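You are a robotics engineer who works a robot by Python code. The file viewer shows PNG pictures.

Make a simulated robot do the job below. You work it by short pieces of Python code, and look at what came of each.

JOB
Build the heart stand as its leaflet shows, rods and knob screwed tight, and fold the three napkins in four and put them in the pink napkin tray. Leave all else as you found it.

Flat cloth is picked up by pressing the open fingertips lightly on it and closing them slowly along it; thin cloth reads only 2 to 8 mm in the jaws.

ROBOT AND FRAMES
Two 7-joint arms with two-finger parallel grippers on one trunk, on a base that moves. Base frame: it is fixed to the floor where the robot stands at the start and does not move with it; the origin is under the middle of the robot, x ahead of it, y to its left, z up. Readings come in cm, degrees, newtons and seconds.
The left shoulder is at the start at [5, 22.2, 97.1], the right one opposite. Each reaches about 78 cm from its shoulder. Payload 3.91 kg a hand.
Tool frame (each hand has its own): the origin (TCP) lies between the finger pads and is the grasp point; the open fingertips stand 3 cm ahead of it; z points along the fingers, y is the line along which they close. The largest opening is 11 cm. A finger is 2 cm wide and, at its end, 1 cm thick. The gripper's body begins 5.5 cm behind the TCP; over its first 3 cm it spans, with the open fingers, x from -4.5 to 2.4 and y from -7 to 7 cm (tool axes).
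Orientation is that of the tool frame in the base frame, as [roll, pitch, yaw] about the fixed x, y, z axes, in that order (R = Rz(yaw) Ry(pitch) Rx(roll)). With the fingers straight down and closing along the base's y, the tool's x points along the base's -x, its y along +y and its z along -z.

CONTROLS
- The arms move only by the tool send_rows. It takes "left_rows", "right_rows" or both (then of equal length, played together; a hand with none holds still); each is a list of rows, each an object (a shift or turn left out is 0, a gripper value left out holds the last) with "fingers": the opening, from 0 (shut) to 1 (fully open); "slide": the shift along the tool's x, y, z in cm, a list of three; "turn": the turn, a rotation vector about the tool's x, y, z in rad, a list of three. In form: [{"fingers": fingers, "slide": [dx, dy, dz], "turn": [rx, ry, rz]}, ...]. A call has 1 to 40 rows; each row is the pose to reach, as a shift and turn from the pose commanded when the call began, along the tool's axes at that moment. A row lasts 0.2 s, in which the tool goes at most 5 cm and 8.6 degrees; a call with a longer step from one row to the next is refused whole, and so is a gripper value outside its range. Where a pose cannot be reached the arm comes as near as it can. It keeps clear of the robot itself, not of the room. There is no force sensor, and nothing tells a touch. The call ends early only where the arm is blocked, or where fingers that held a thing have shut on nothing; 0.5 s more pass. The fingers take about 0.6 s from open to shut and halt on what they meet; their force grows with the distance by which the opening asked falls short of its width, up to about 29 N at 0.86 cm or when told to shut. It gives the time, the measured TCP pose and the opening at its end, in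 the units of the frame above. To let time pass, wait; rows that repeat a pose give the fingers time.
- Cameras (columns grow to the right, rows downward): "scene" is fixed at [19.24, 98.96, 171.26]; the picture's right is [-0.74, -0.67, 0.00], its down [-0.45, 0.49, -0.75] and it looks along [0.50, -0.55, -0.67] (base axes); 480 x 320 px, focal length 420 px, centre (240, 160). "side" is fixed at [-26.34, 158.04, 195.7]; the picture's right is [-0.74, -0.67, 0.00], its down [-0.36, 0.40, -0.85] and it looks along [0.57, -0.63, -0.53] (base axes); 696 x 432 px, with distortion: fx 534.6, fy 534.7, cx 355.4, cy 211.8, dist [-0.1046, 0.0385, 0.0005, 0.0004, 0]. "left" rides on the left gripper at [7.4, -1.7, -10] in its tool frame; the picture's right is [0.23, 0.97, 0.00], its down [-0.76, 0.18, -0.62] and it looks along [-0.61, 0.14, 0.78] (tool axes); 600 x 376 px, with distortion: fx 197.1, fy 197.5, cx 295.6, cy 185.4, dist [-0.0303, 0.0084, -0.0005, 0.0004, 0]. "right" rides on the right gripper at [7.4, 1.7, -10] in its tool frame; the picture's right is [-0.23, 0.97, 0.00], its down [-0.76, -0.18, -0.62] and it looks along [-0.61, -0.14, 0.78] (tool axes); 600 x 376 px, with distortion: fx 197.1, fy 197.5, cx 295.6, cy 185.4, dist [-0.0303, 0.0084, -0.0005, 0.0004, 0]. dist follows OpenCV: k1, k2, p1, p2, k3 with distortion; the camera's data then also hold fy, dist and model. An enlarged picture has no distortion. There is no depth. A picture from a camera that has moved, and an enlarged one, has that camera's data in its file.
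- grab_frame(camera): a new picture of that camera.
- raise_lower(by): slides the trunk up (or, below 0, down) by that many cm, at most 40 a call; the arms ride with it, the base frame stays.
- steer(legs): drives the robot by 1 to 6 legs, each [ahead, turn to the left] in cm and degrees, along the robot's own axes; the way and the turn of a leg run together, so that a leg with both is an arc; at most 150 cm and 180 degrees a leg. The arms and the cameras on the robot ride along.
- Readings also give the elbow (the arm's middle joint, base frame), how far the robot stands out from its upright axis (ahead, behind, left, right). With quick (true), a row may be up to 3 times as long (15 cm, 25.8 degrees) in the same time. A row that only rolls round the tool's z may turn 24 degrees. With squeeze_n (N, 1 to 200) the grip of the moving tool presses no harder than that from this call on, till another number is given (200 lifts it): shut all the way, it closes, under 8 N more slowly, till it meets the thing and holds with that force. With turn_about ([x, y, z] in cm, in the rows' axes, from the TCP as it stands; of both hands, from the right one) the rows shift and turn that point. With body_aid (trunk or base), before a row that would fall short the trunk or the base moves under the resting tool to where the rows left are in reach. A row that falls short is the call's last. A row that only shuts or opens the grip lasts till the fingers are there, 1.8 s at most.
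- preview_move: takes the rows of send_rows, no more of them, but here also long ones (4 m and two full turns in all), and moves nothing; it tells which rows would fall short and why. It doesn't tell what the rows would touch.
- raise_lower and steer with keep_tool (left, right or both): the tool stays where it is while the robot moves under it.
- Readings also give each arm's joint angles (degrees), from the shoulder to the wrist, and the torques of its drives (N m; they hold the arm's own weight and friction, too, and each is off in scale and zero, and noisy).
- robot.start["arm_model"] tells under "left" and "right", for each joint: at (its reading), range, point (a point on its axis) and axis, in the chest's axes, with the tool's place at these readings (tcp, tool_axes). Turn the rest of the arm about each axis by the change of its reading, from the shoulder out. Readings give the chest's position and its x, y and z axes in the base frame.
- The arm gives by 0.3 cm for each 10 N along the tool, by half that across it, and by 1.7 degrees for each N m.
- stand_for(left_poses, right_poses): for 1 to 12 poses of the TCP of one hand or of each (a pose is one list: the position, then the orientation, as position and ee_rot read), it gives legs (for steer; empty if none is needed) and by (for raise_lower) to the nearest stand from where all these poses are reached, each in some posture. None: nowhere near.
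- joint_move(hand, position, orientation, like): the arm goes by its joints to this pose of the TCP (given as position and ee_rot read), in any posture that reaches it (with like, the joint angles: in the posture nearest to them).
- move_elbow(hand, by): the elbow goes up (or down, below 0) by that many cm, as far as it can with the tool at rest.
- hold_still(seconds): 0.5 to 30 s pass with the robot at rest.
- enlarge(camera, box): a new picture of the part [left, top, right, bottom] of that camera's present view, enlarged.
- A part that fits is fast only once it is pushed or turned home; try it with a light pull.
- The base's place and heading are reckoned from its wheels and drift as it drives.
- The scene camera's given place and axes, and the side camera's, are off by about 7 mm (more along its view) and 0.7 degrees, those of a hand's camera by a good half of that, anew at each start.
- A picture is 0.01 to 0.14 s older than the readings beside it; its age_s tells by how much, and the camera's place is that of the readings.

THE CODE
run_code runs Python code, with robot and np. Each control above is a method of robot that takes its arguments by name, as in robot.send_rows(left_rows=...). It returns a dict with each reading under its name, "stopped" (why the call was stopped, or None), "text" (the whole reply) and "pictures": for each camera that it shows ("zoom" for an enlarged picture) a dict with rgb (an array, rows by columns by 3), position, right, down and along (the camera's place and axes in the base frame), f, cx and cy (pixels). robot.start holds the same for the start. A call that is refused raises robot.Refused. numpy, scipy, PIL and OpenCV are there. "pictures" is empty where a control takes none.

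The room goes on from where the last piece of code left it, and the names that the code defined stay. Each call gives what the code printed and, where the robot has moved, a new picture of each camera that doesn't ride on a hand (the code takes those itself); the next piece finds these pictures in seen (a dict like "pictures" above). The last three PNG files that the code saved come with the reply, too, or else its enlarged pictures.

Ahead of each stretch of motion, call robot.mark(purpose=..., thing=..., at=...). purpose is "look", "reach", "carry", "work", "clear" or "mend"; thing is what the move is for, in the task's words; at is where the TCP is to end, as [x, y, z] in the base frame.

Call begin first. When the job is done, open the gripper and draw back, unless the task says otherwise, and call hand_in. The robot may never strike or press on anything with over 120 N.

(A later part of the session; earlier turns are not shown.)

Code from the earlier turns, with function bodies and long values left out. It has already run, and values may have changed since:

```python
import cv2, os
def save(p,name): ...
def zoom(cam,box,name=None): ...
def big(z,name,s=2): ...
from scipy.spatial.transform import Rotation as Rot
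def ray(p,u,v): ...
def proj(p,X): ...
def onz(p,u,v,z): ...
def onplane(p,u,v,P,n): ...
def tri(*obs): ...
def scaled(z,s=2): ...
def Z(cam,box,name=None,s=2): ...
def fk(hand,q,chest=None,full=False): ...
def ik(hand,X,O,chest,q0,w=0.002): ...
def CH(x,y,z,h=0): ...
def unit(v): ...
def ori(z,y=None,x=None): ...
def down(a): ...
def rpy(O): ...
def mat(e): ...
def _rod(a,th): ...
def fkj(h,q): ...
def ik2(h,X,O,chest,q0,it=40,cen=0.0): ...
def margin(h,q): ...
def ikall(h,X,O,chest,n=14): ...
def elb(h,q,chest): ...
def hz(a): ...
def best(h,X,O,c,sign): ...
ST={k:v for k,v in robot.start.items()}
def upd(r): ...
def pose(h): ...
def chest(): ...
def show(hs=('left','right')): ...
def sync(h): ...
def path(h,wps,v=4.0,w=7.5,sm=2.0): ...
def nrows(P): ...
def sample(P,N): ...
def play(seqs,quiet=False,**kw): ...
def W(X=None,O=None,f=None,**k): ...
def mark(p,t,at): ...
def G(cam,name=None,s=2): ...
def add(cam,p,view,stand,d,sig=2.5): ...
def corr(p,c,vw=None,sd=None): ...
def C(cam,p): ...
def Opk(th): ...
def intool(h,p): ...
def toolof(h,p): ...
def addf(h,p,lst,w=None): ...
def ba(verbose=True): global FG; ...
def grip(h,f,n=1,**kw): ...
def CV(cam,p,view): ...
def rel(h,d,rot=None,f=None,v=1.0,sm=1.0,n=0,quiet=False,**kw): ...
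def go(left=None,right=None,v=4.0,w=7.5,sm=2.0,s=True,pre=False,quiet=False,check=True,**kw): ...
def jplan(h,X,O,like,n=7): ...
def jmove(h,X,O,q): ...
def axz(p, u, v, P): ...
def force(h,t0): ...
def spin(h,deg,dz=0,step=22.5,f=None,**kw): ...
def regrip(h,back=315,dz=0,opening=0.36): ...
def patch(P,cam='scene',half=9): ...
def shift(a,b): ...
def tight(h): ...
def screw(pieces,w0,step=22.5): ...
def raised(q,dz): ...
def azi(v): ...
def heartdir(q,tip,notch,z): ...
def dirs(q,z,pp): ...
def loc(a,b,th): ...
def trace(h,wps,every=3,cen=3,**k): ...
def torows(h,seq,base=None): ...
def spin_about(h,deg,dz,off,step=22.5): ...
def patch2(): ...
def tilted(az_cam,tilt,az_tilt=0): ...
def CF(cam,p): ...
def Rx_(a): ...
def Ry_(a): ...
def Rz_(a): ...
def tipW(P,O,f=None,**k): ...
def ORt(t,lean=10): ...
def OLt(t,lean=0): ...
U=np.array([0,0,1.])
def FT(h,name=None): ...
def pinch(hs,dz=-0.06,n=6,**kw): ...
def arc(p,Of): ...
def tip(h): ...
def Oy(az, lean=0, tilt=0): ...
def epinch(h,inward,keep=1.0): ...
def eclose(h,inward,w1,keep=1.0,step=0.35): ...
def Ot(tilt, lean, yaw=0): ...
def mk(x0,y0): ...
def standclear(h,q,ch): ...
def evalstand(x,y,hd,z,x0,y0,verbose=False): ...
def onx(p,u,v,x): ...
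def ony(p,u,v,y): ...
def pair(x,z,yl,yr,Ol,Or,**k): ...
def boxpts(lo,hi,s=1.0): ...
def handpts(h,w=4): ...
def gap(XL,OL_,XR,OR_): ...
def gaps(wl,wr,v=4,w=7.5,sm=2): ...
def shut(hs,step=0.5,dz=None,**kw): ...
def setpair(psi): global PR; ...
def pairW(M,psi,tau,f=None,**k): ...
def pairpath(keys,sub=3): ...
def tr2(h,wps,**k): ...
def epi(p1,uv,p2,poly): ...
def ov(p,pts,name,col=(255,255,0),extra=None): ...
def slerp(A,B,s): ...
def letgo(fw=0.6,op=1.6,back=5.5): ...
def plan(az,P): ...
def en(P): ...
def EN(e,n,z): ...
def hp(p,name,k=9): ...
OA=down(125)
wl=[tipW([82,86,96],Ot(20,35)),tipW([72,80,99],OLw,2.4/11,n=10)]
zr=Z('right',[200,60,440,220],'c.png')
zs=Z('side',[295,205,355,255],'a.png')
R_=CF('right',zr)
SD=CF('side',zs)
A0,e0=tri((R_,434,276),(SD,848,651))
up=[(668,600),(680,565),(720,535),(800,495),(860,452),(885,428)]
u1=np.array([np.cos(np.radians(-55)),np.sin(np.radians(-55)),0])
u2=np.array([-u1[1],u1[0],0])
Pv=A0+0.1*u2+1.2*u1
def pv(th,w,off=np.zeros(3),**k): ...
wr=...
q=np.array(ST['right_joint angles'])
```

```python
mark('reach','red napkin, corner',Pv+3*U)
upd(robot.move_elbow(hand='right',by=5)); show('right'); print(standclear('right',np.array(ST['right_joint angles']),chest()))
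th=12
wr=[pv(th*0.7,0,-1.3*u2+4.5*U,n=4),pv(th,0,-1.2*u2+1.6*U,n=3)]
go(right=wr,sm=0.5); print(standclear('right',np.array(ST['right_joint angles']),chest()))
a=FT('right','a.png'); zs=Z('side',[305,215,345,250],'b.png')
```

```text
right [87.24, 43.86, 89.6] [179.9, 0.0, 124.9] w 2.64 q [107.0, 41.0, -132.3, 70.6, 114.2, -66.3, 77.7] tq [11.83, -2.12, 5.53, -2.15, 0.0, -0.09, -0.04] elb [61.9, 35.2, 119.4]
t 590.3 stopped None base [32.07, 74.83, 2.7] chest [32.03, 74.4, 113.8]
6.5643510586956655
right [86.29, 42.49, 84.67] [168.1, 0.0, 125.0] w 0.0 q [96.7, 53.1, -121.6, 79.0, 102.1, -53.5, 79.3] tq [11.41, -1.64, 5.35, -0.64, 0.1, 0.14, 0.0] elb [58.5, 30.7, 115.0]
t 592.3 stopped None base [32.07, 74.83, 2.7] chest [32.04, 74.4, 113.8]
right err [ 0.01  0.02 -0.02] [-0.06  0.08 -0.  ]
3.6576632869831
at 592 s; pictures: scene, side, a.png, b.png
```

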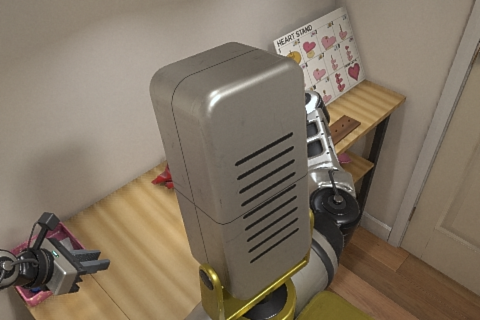

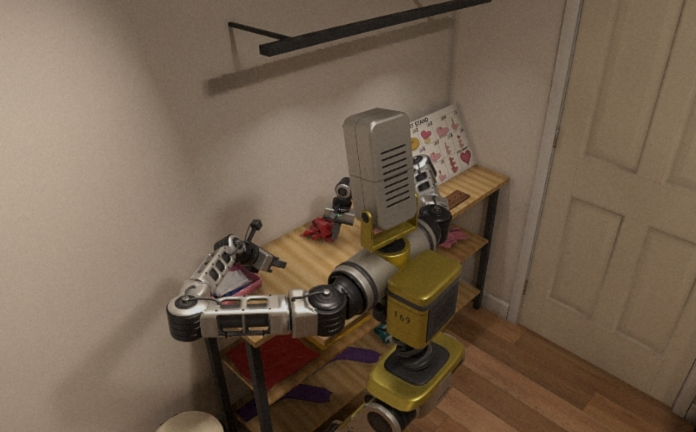

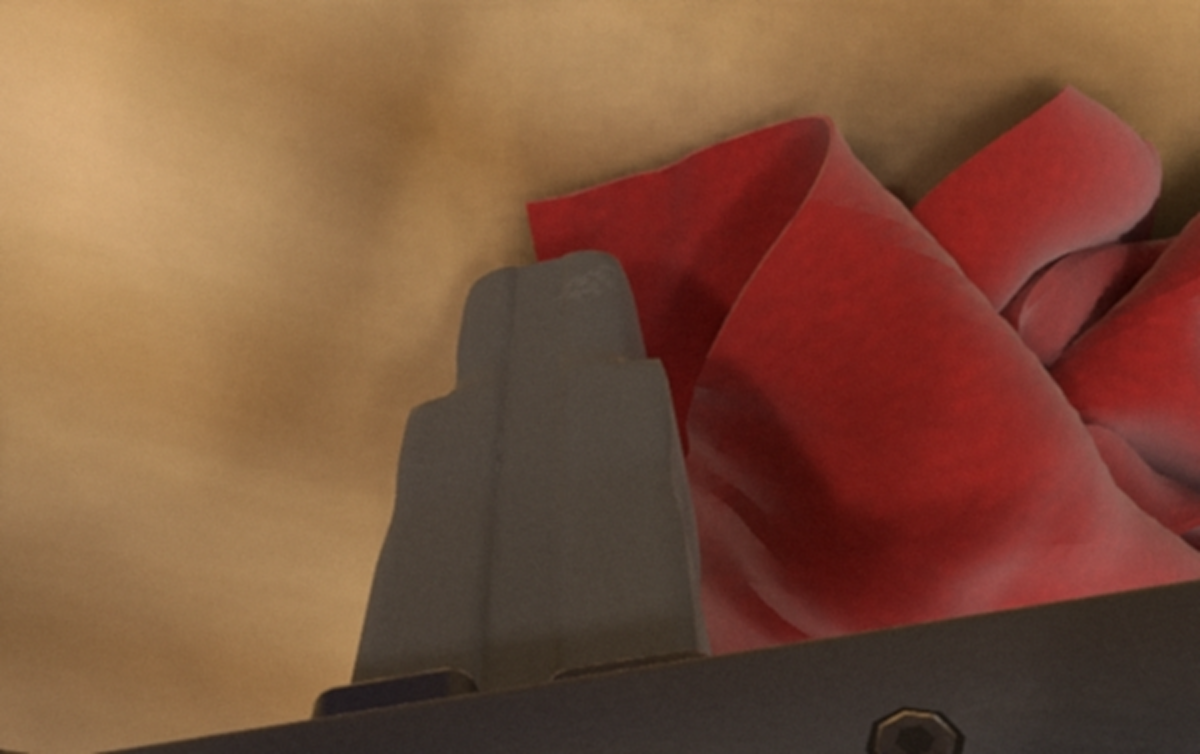

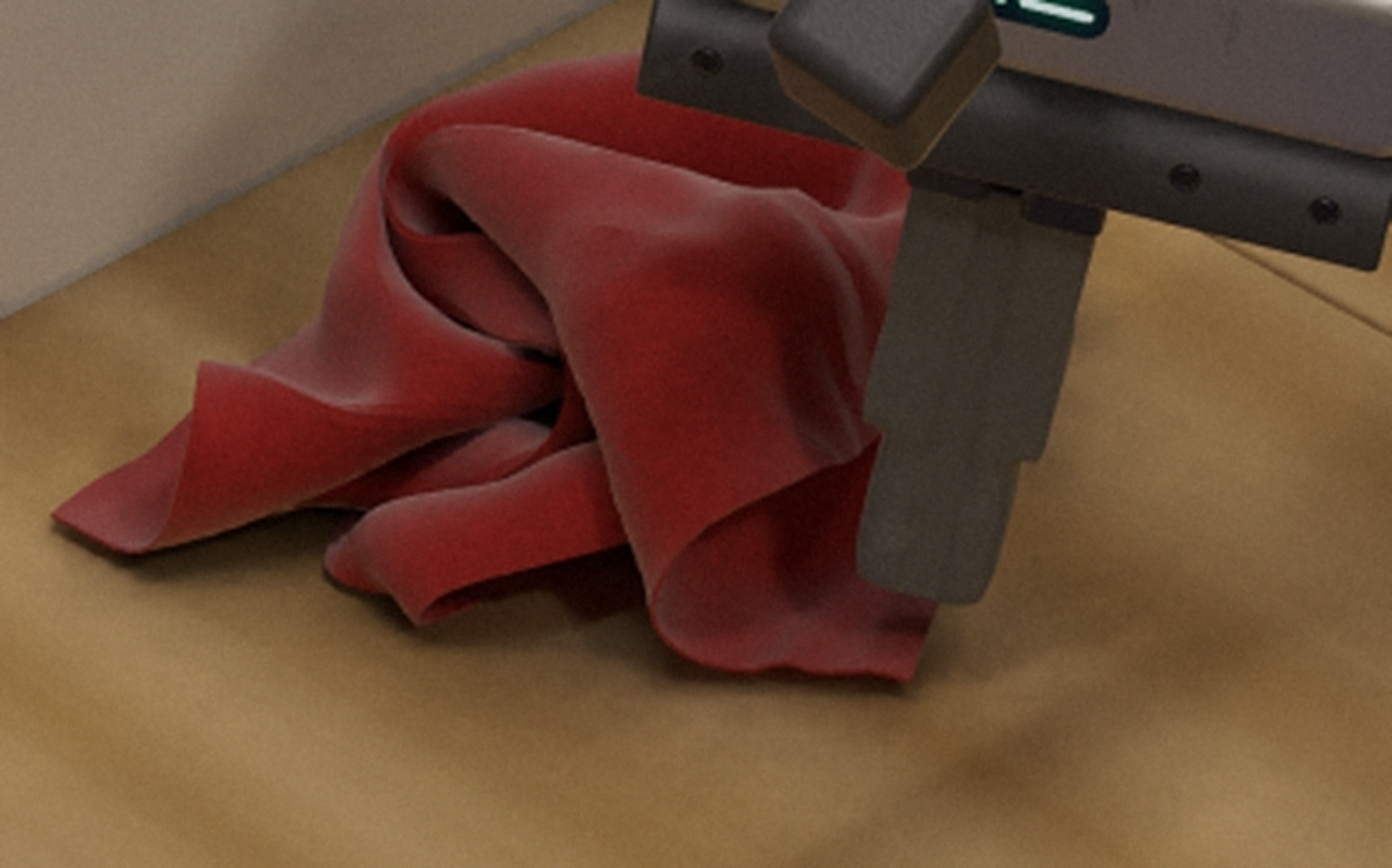

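```python
wr=[pv(th,0,-0.15*u2+0.9*U,n=2),pv(th,0,n=2),pv(th,0,-0.01*U,n=1),pv(th*0.85,1.3,n=3),pv(th*0.55,2.5,n=4),pv(0,2.5,-0.04*U,n=4)]
go(right=wr,sm=0.2,s=False); print(tip('right'))
a=FT('right','a.png'); zs=Z('side',[305,215,345,250],'b.png')
```

```text
right [88.86, 44.24, 83.11] [179.9, 0.0, 125.2] w 2.55 q [91.6, 38.2, -120.2, 60.1, 106.8, -65.5, 75.6] tq [11.02, -1.17, 4.09, -0.97, 0.1, 0.1, -0.06] elb [63.4, 36.6, 113.5]
t 596.4 stopped None base [32.07, 74.83, 2.7] chest [32.0, 74.41, 113.8]
right err [ 0.04 -0.    0.2 ] [ 0.06 -0.08  0.2 ]
[88.86 44.24 80.11]
at 596 s; pictures: scene, side, a.png, b.png
```

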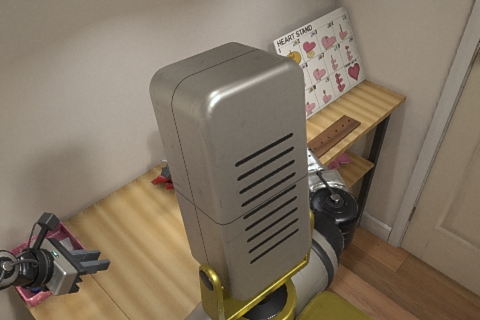

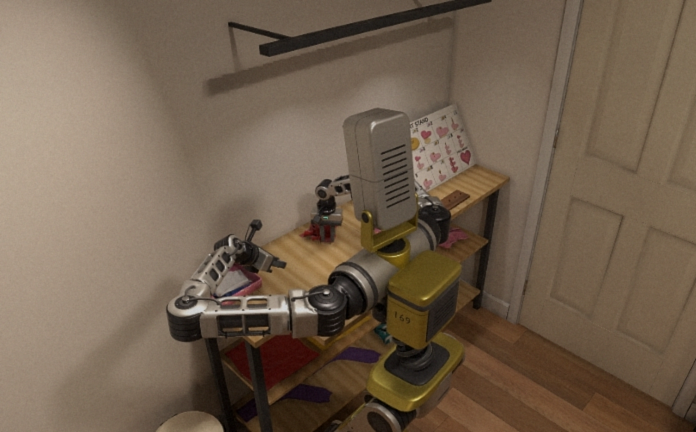

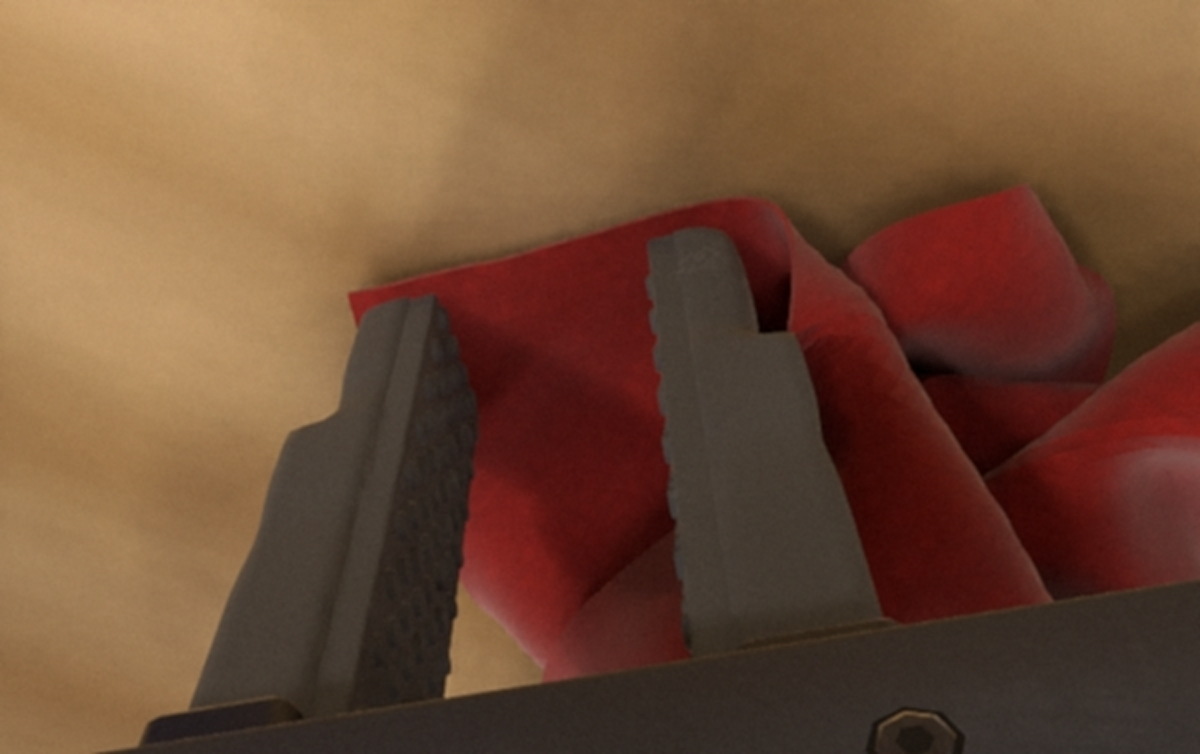

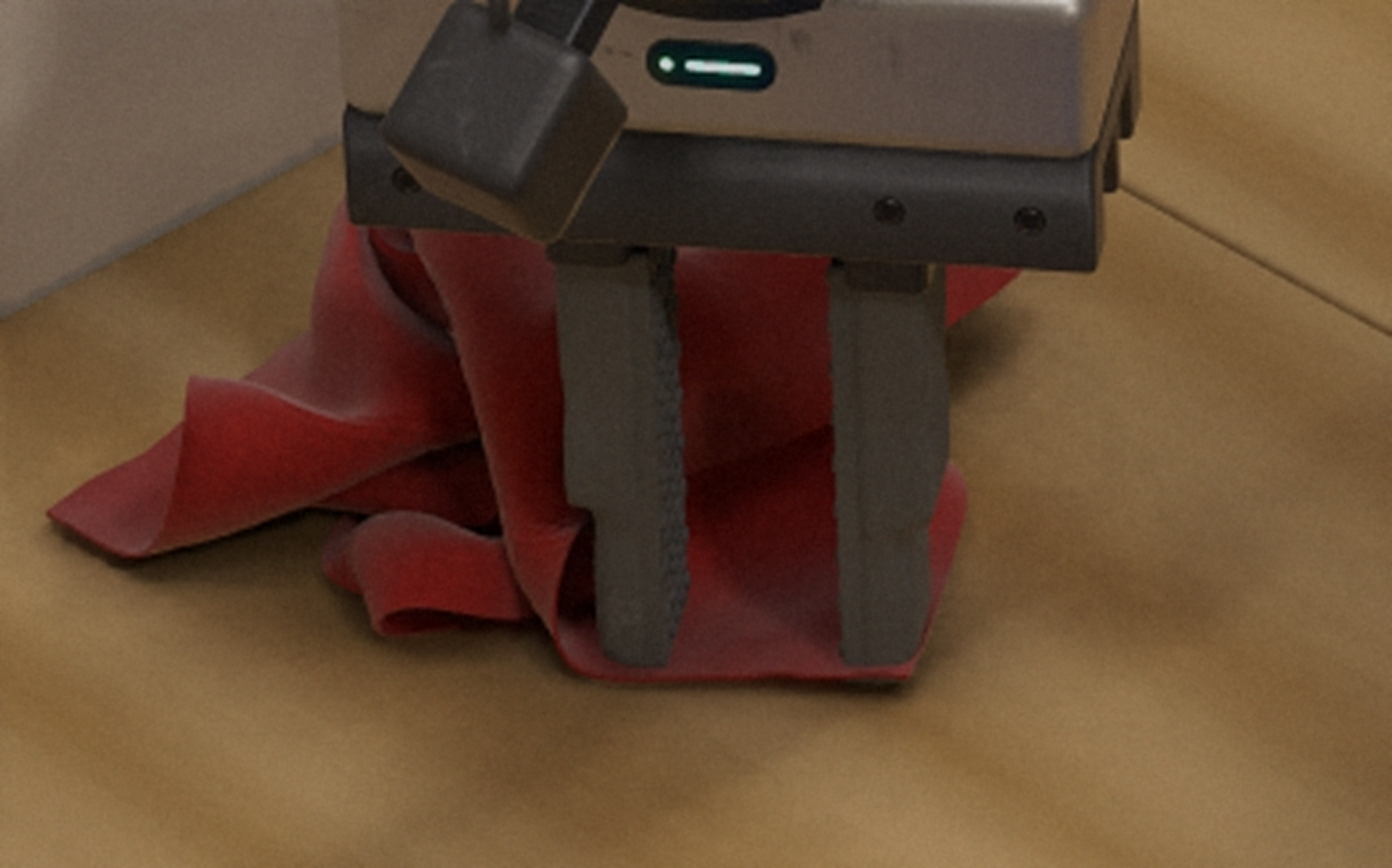

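```python
shut(['right'],step=0.35); a=FT('right','a.png')
assert ST['right_grip_width']>0.08
wr=[tipW([89,45,88],OA,v=2.5),tipW([86,53,103],down(120)),tipW([77,64,115],down(110))]
tr2('right',wr); gaps([W(*pose('left'))],wr); mark('work','red napkin, lift by a corner',wr[-1]['X'])
go(right=wr,v=3.5)
zl=Z('left',[150,0,450,200],'b.png'); zr=Z('right',[225,45,365,185],'c.png'); zs=Z('side',[255,170,355,290],'a.png')
```

```text
{'right': 0.18} 603.8 None
right stand clearance 7.0 end q [ 129.   28. -103.   82.  123. -100.  127.] 0.0
gaps [np.float64(26.6), np.float64(26.4), np.float64(26.2), np.float64(25.8), np.float64(24.9), np.float64(23.8), np.float64(23.2), np.float64(22.4), np.float64(20.4), np.float64(18.2), np.float64(16.2), np.float64(14.8), np.float64(14.3), np.float64(14.4), np.float64(14.5)]
right [77.08, 63.86, 117.87] [-179.5, -0.2, 110.0] w 0.18 q [132.9, 26.7, -109.5, 82.0, 127.4, -97.6, 124.1] tq [10.44, -1.28, 5.31, -2.71, 0.08, 0.01, -0.04] elb [59.3, 41.8, 132.0]
t 607.5 stopped None base [32.07, 74.83, 2.7] chest [32.03, 74.39, 113.84]
right err [ 0.08 -0.14 -0.13] [0.02 0.54 0.  ]
at 610 s; pictures: scene, side, b.png, c.png, a.png
```

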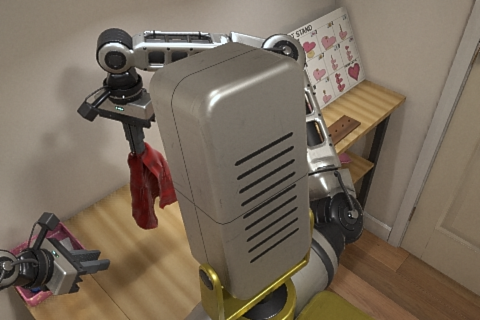

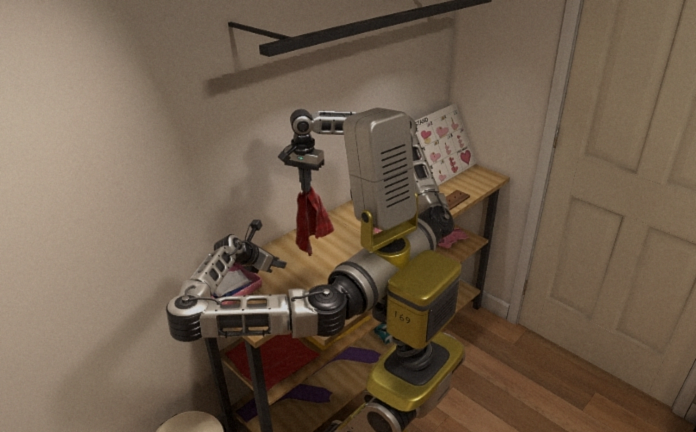

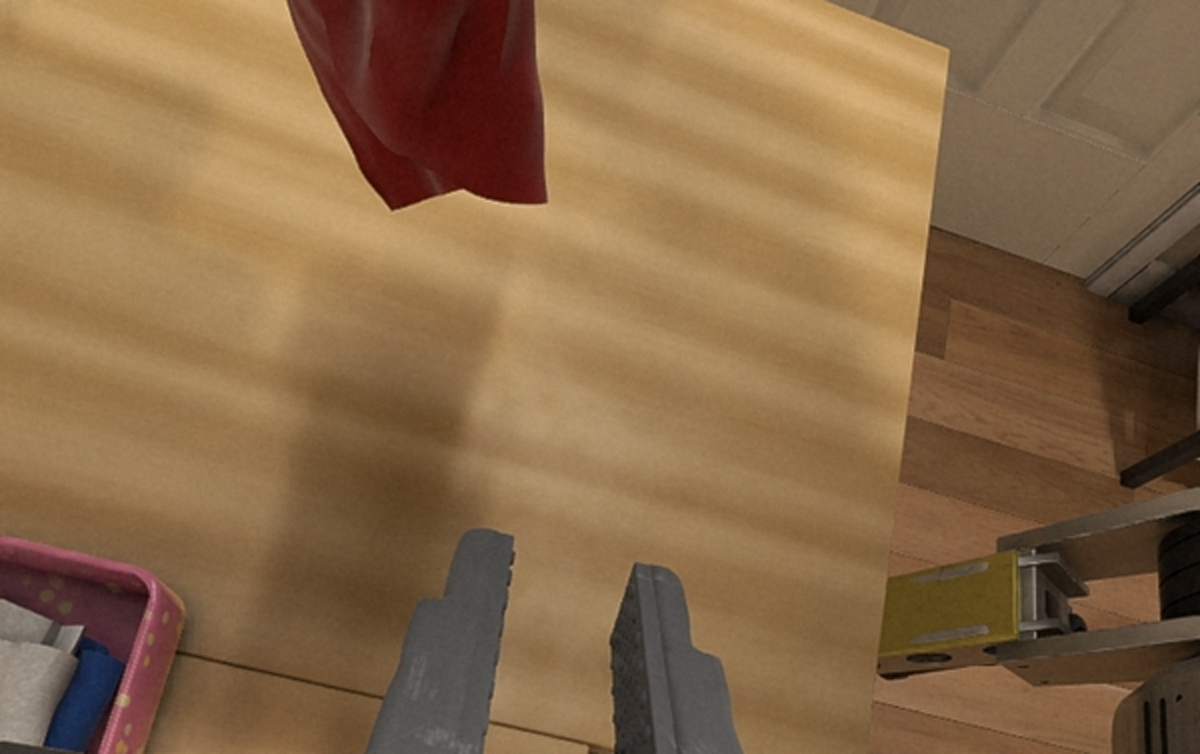

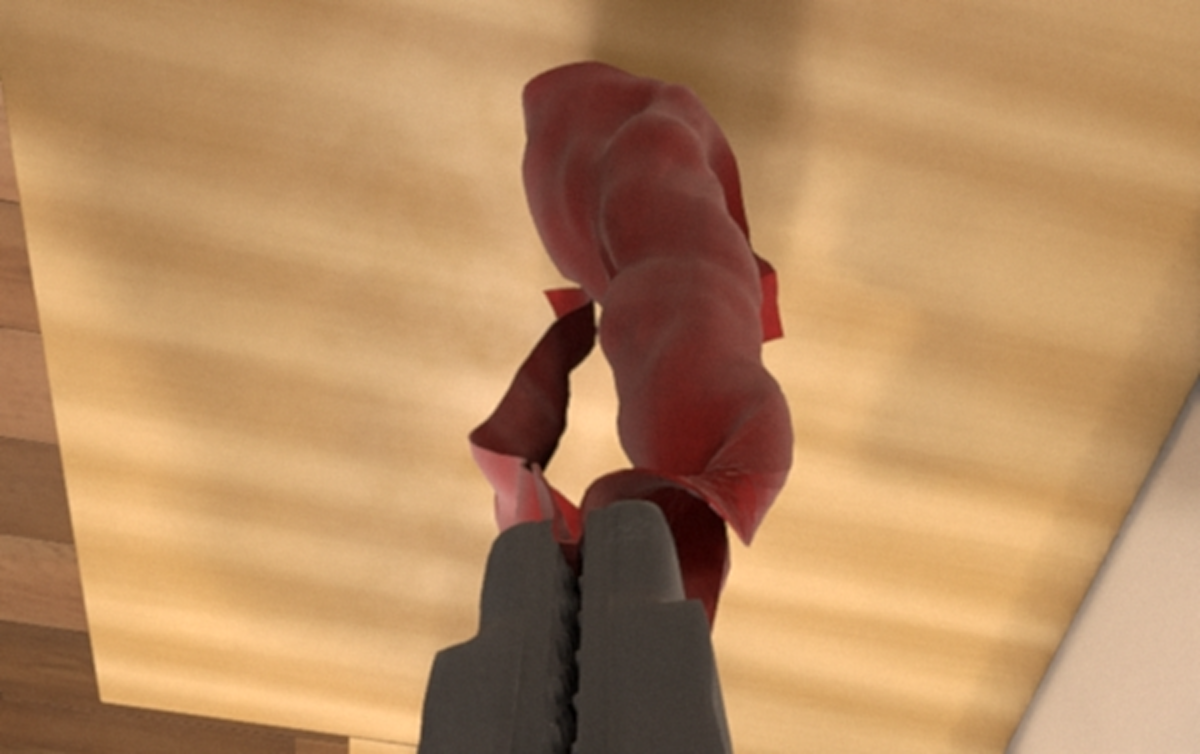

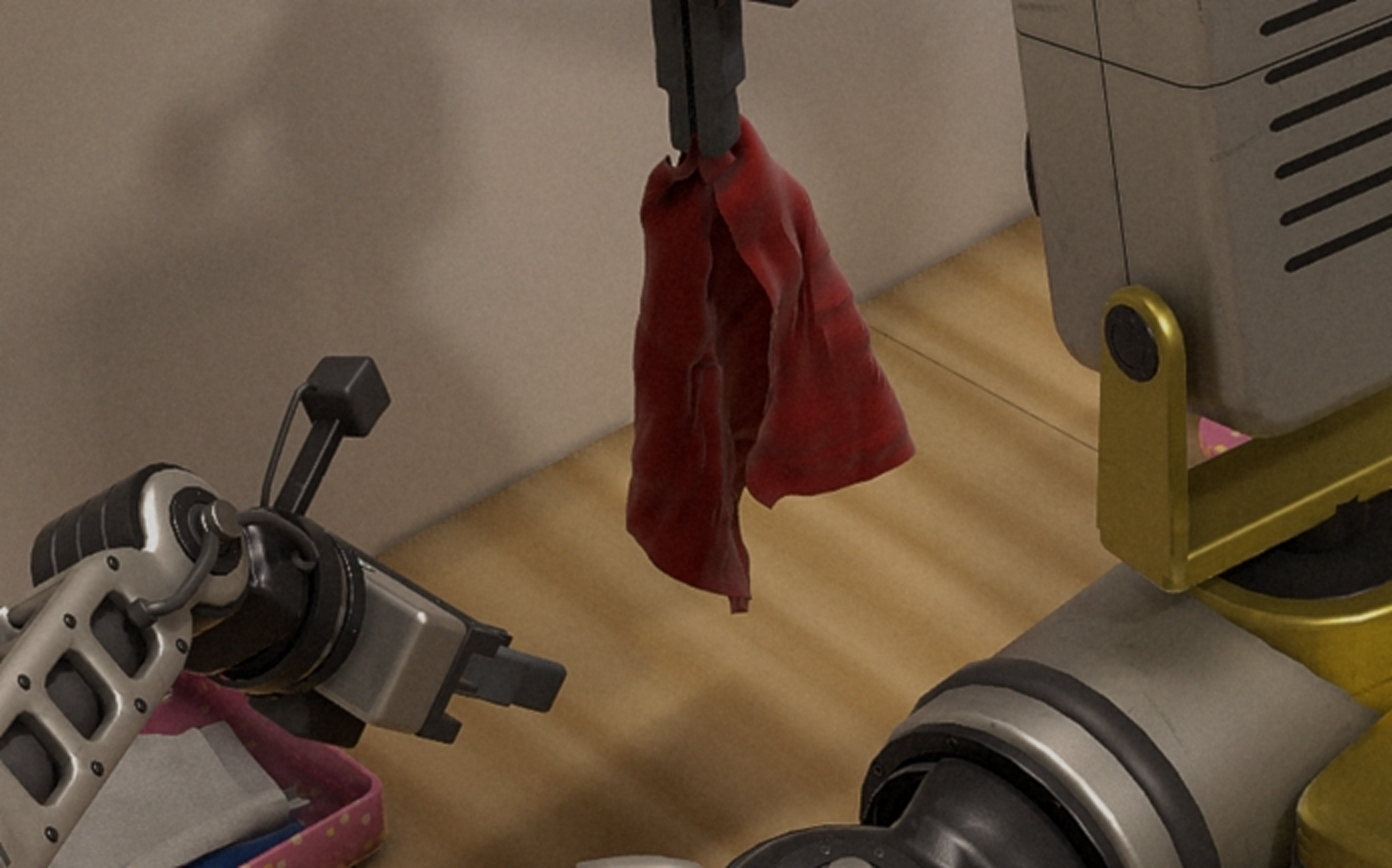

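```python
zc=Z('scene',[110,145,190,240],'b.png'); zr=Z('right',[255,80,320,140],'c.png'); zs=Z('side',[295,210,340,260],'a.png')
```

```text
at 610 s; pictures: b.png, c.png, a.png
```

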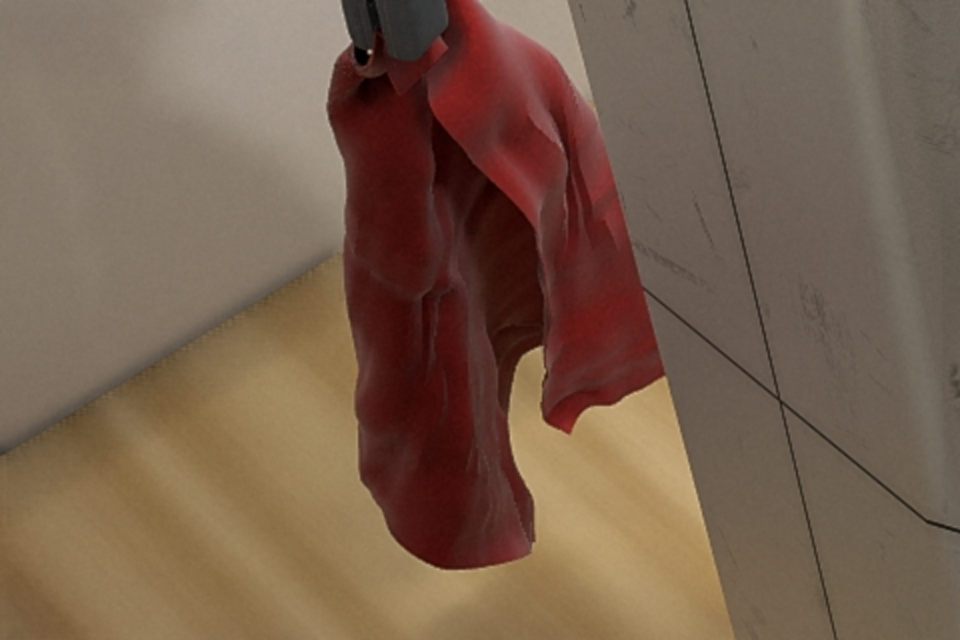

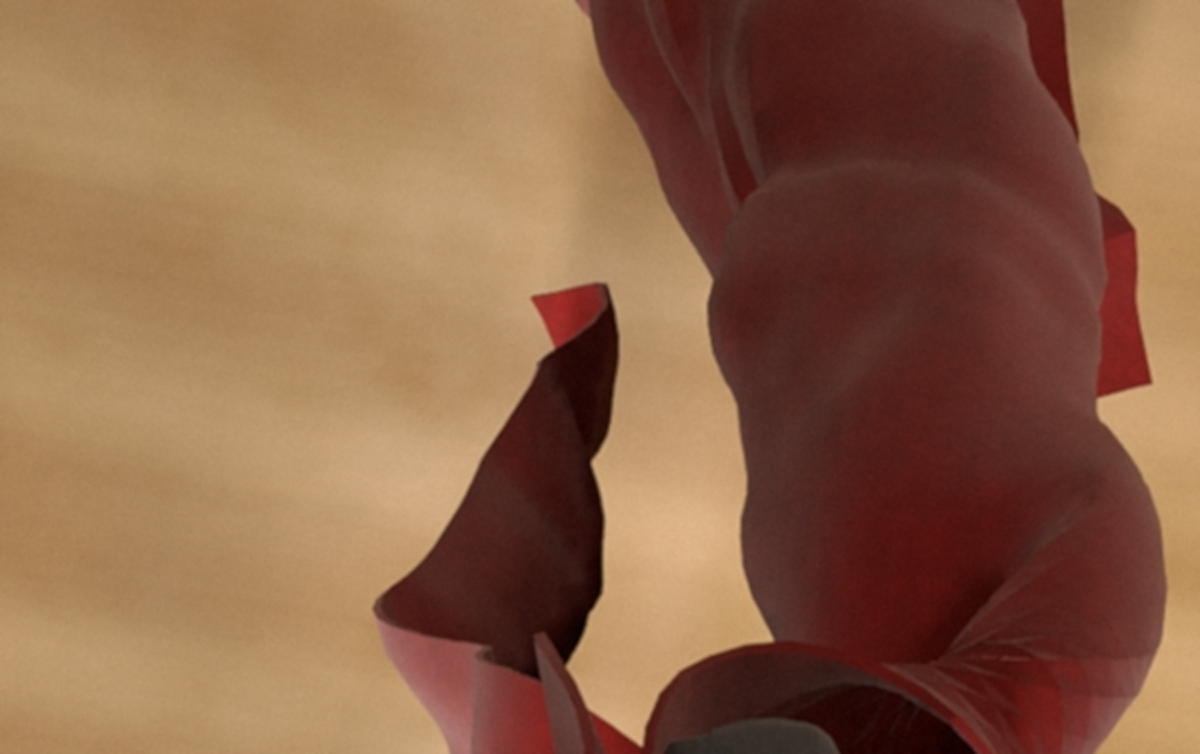

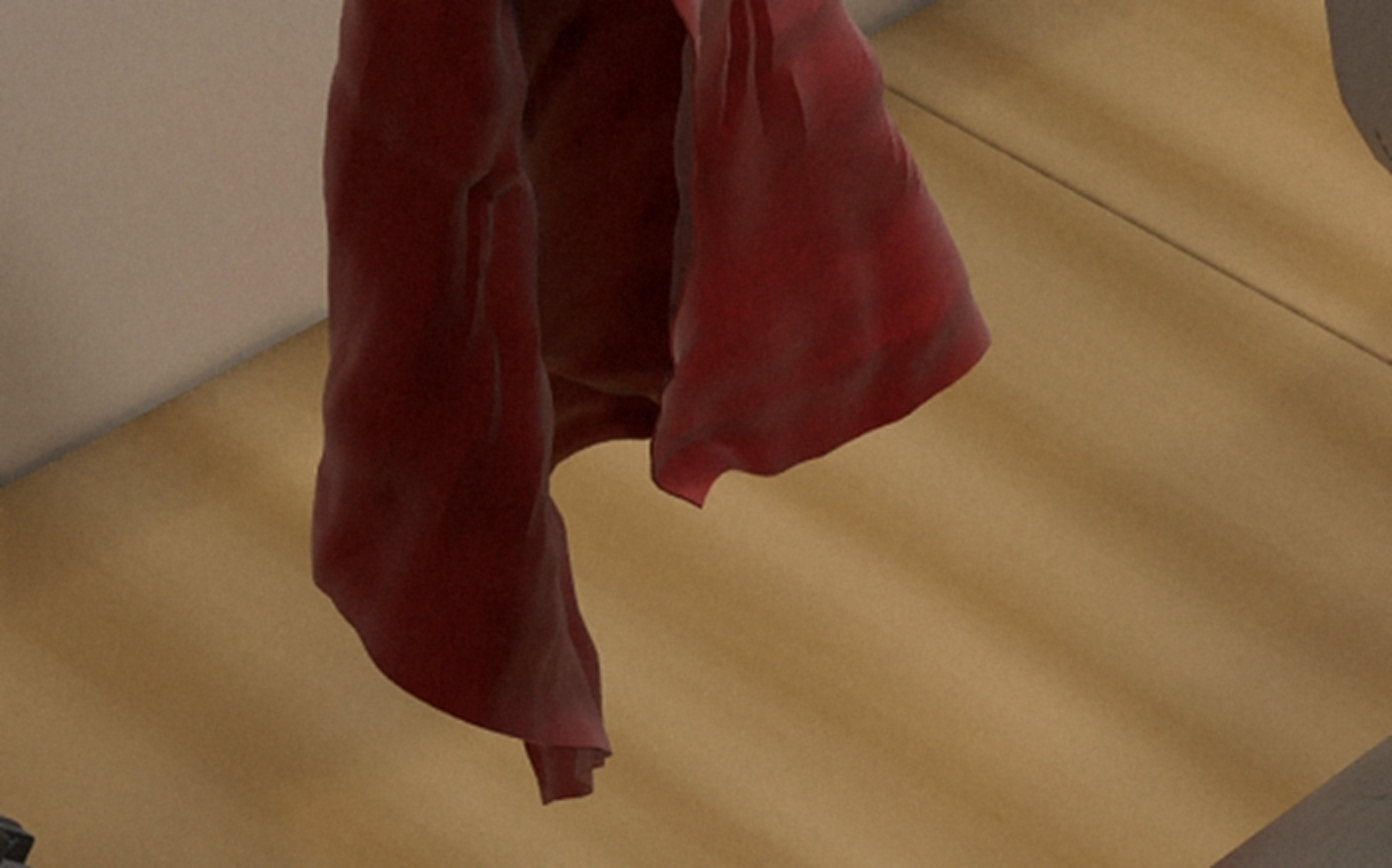

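```python
import inspect
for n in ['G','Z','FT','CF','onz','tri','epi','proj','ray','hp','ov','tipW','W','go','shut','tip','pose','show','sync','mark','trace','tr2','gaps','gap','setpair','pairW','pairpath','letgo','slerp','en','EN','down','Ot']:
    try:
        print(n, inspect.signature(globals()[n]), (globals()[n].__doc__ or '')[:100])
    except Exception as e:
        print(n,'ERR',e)
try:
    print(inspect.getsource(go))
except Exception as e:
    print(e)
show()
pr=CF('right',zr); ps=CF('side',zs); pc=CF('scene',zc)
print(tri((pr,532,297),(ps,701,507),(pc,570,434)))
print(tri((pr,605,285),(ps,653,480),(pc,543,415)))
print(tri((ps,701,507),(pc,570,434)))
```

```text
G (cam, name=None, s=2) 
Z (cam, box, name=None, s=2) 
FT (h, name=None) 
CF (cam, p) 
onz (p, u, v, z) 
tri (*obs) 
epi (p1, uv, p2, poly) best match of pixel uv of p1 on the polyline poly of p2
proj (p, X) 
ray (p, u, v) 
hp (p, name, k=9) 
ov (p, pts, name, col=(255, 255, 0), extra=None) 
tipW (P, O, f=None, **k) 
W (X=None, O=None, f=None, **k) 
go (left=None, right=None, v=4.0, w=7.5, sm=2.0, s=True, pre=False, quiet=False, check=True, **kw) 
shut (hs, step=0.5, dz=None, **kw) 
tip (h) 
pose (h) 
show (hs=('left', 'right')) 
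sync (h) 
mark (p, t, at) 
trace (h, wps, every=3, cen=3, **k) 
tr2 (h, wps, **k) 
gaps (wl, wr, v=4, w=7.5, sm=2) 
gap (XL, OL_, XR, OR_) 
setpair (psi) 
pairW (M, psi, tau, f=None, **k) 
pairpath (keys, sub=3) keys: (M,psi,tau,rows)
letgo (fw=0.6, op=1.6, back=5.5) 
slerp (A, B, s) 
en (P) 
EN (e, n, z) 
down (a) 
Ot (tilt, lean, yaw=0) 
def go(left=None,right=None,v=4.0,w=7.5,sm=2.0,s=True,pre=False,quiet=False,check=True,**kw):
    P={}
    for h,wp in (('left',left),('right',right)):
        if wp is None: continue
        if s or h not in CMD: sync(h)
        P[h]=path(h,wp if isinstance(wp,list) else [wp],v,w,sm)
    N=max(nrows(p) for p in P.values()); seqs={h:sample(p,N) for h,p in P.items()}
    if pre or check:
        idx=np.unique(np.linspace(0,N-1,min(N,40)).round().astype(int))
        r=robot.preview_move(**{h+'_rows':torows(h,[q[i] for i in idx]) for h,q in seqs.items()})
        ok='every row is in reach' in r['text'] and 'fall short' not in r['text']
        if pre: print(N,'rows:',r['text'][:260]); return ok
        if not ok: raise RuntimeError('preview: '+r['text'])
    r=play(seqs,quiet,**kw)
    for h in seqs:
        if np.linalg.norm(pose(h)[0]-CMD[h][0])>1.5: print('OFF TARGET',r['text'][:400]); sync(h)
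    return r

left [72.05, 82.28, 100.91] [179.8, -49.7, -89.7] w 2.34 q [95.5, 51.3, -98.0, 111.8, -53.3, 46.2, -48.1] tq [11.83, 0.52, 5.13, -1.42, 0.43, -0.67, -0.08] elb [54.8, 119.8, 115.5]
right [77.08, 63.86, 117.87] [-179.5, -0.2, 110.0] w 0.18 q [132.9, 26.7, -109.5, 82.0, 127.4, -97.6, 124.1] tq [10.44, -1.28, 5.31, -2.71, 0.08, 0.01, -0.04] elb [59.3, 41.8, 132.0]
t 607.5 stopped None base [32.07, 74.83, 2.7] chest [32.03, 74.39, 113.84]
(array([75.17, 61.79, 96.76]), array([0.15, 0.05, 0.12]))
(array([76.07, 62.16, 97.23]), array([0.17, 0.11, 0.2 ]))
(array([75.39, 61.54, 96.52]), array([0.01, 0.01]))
at 610 s; pictures: none, as the robot has not moved
```

```python
a=G('side','a_side'); b=G('scene','a_scene'); c=G('right','a_right')
print(os.getcwd() if 'os' in globals() else '')
```

```text
Traceback (most recent call last):
  File "code272", line 1, in <module>
    a=G('side','a_side'); b=G('scene','a_scene'); c=G('right','a_right')
  File "code15", line 4, in G
    if name: save(q,name)
             ~~~~^^^^^^^^
  File "code1", line 7, in save
    Image.fromarray(p['rgb'] if isinstance(p,dict) else p).save(name)
    ~~~~~~~~~~~~~~~~~~~~~~~~~~~~~~~~~~~~~~~~~~~~~~~~~~~~~~~~~~~^^^^^^
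ValueError: unknown file extension:
at 610 s; pictures: none, as the robot has not moved
```

```python
a=G('side','a_side.png'); b=G('scene','a_scene.png'); c=G('right','a_right.png')
```

```text
at 610 s; pictures: a_side.png, a_scene.png, a_right.png
```

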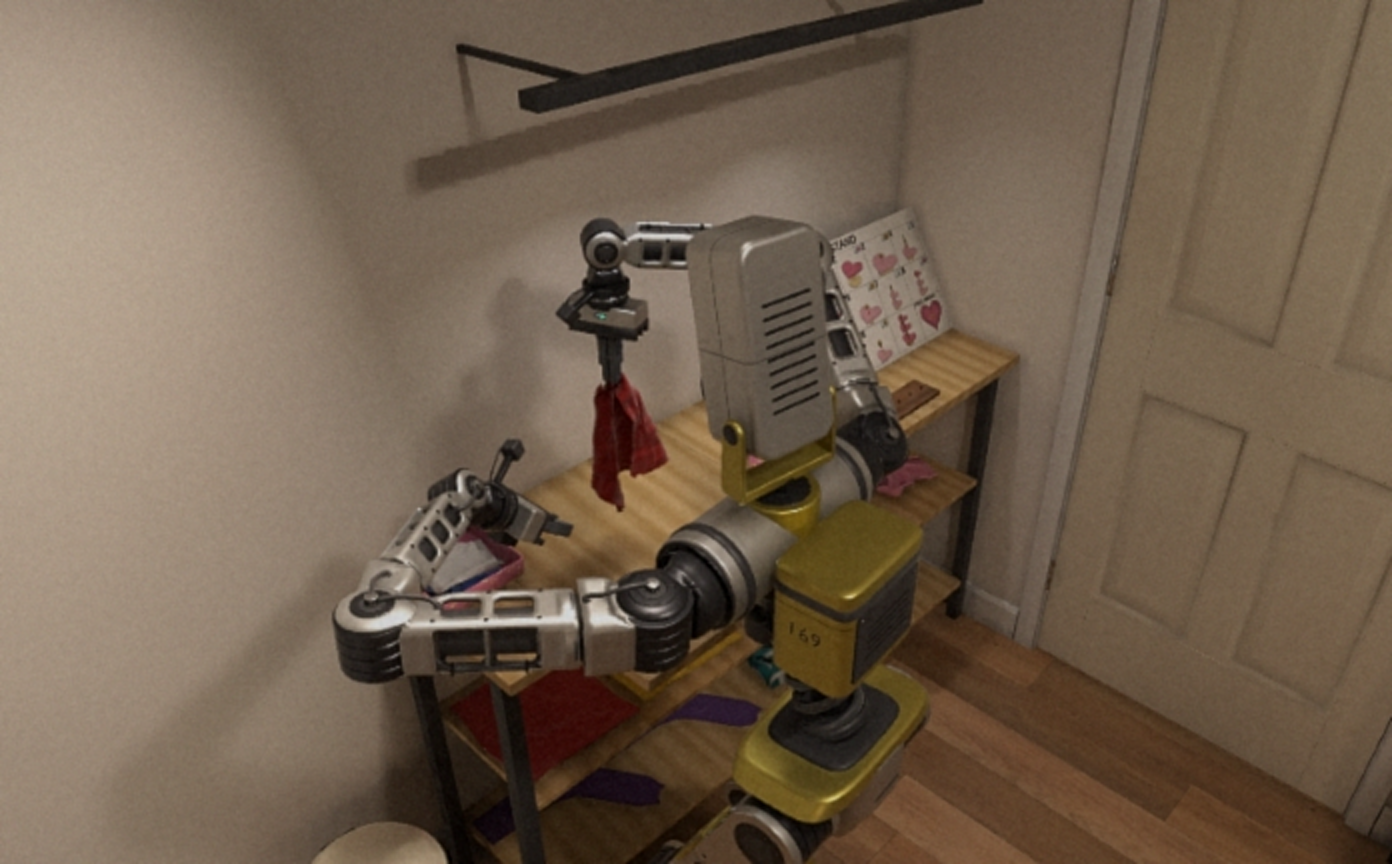

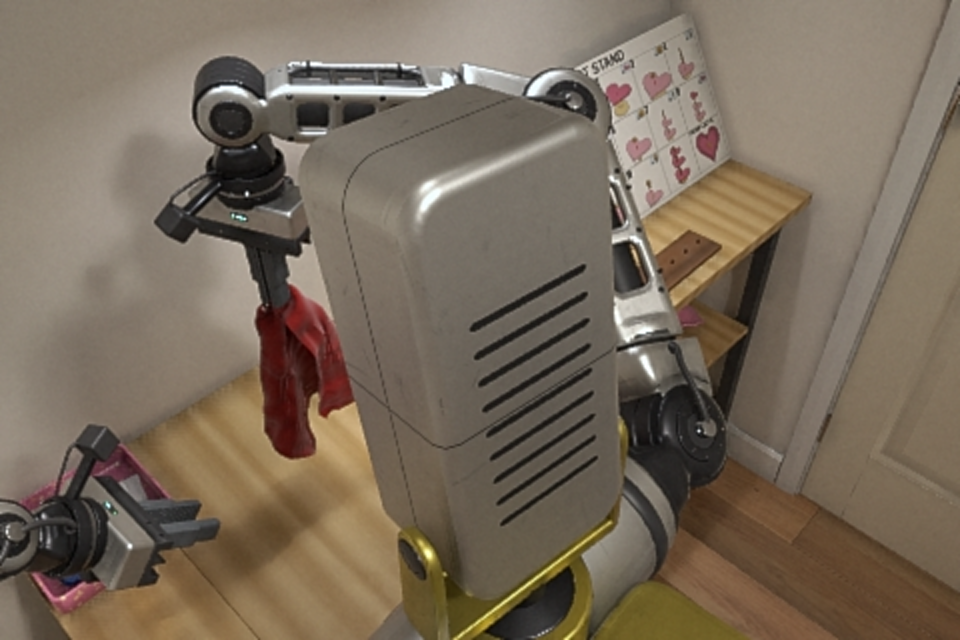

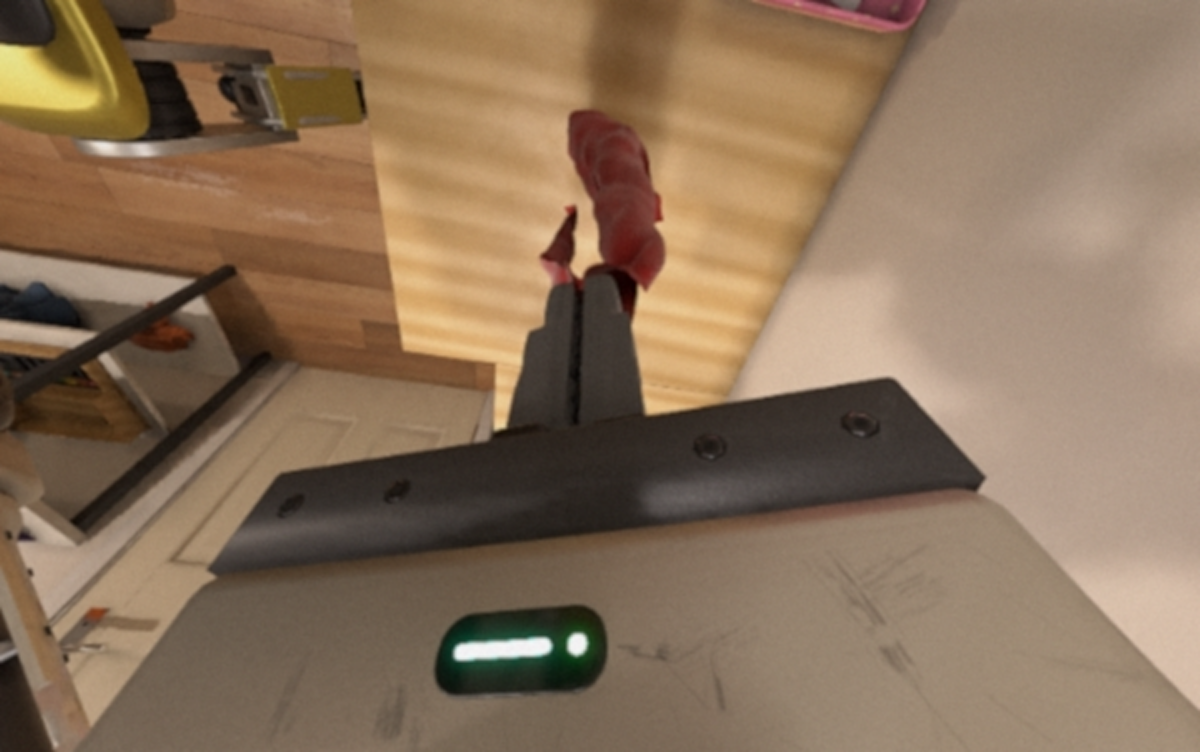

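```python
save(zr,'zr.png'); save(zs,'zs.png'); save(zc,'zc.png')
print(zr['rgb'].shape, zs['rgb'].shape, zc['rgb'].shape)
```

```text
(754, 1200, 3) (868, 1392, 3) (640, 960, 3)
at 610 s; pictures: zr.png, zs.png, zc.png
```

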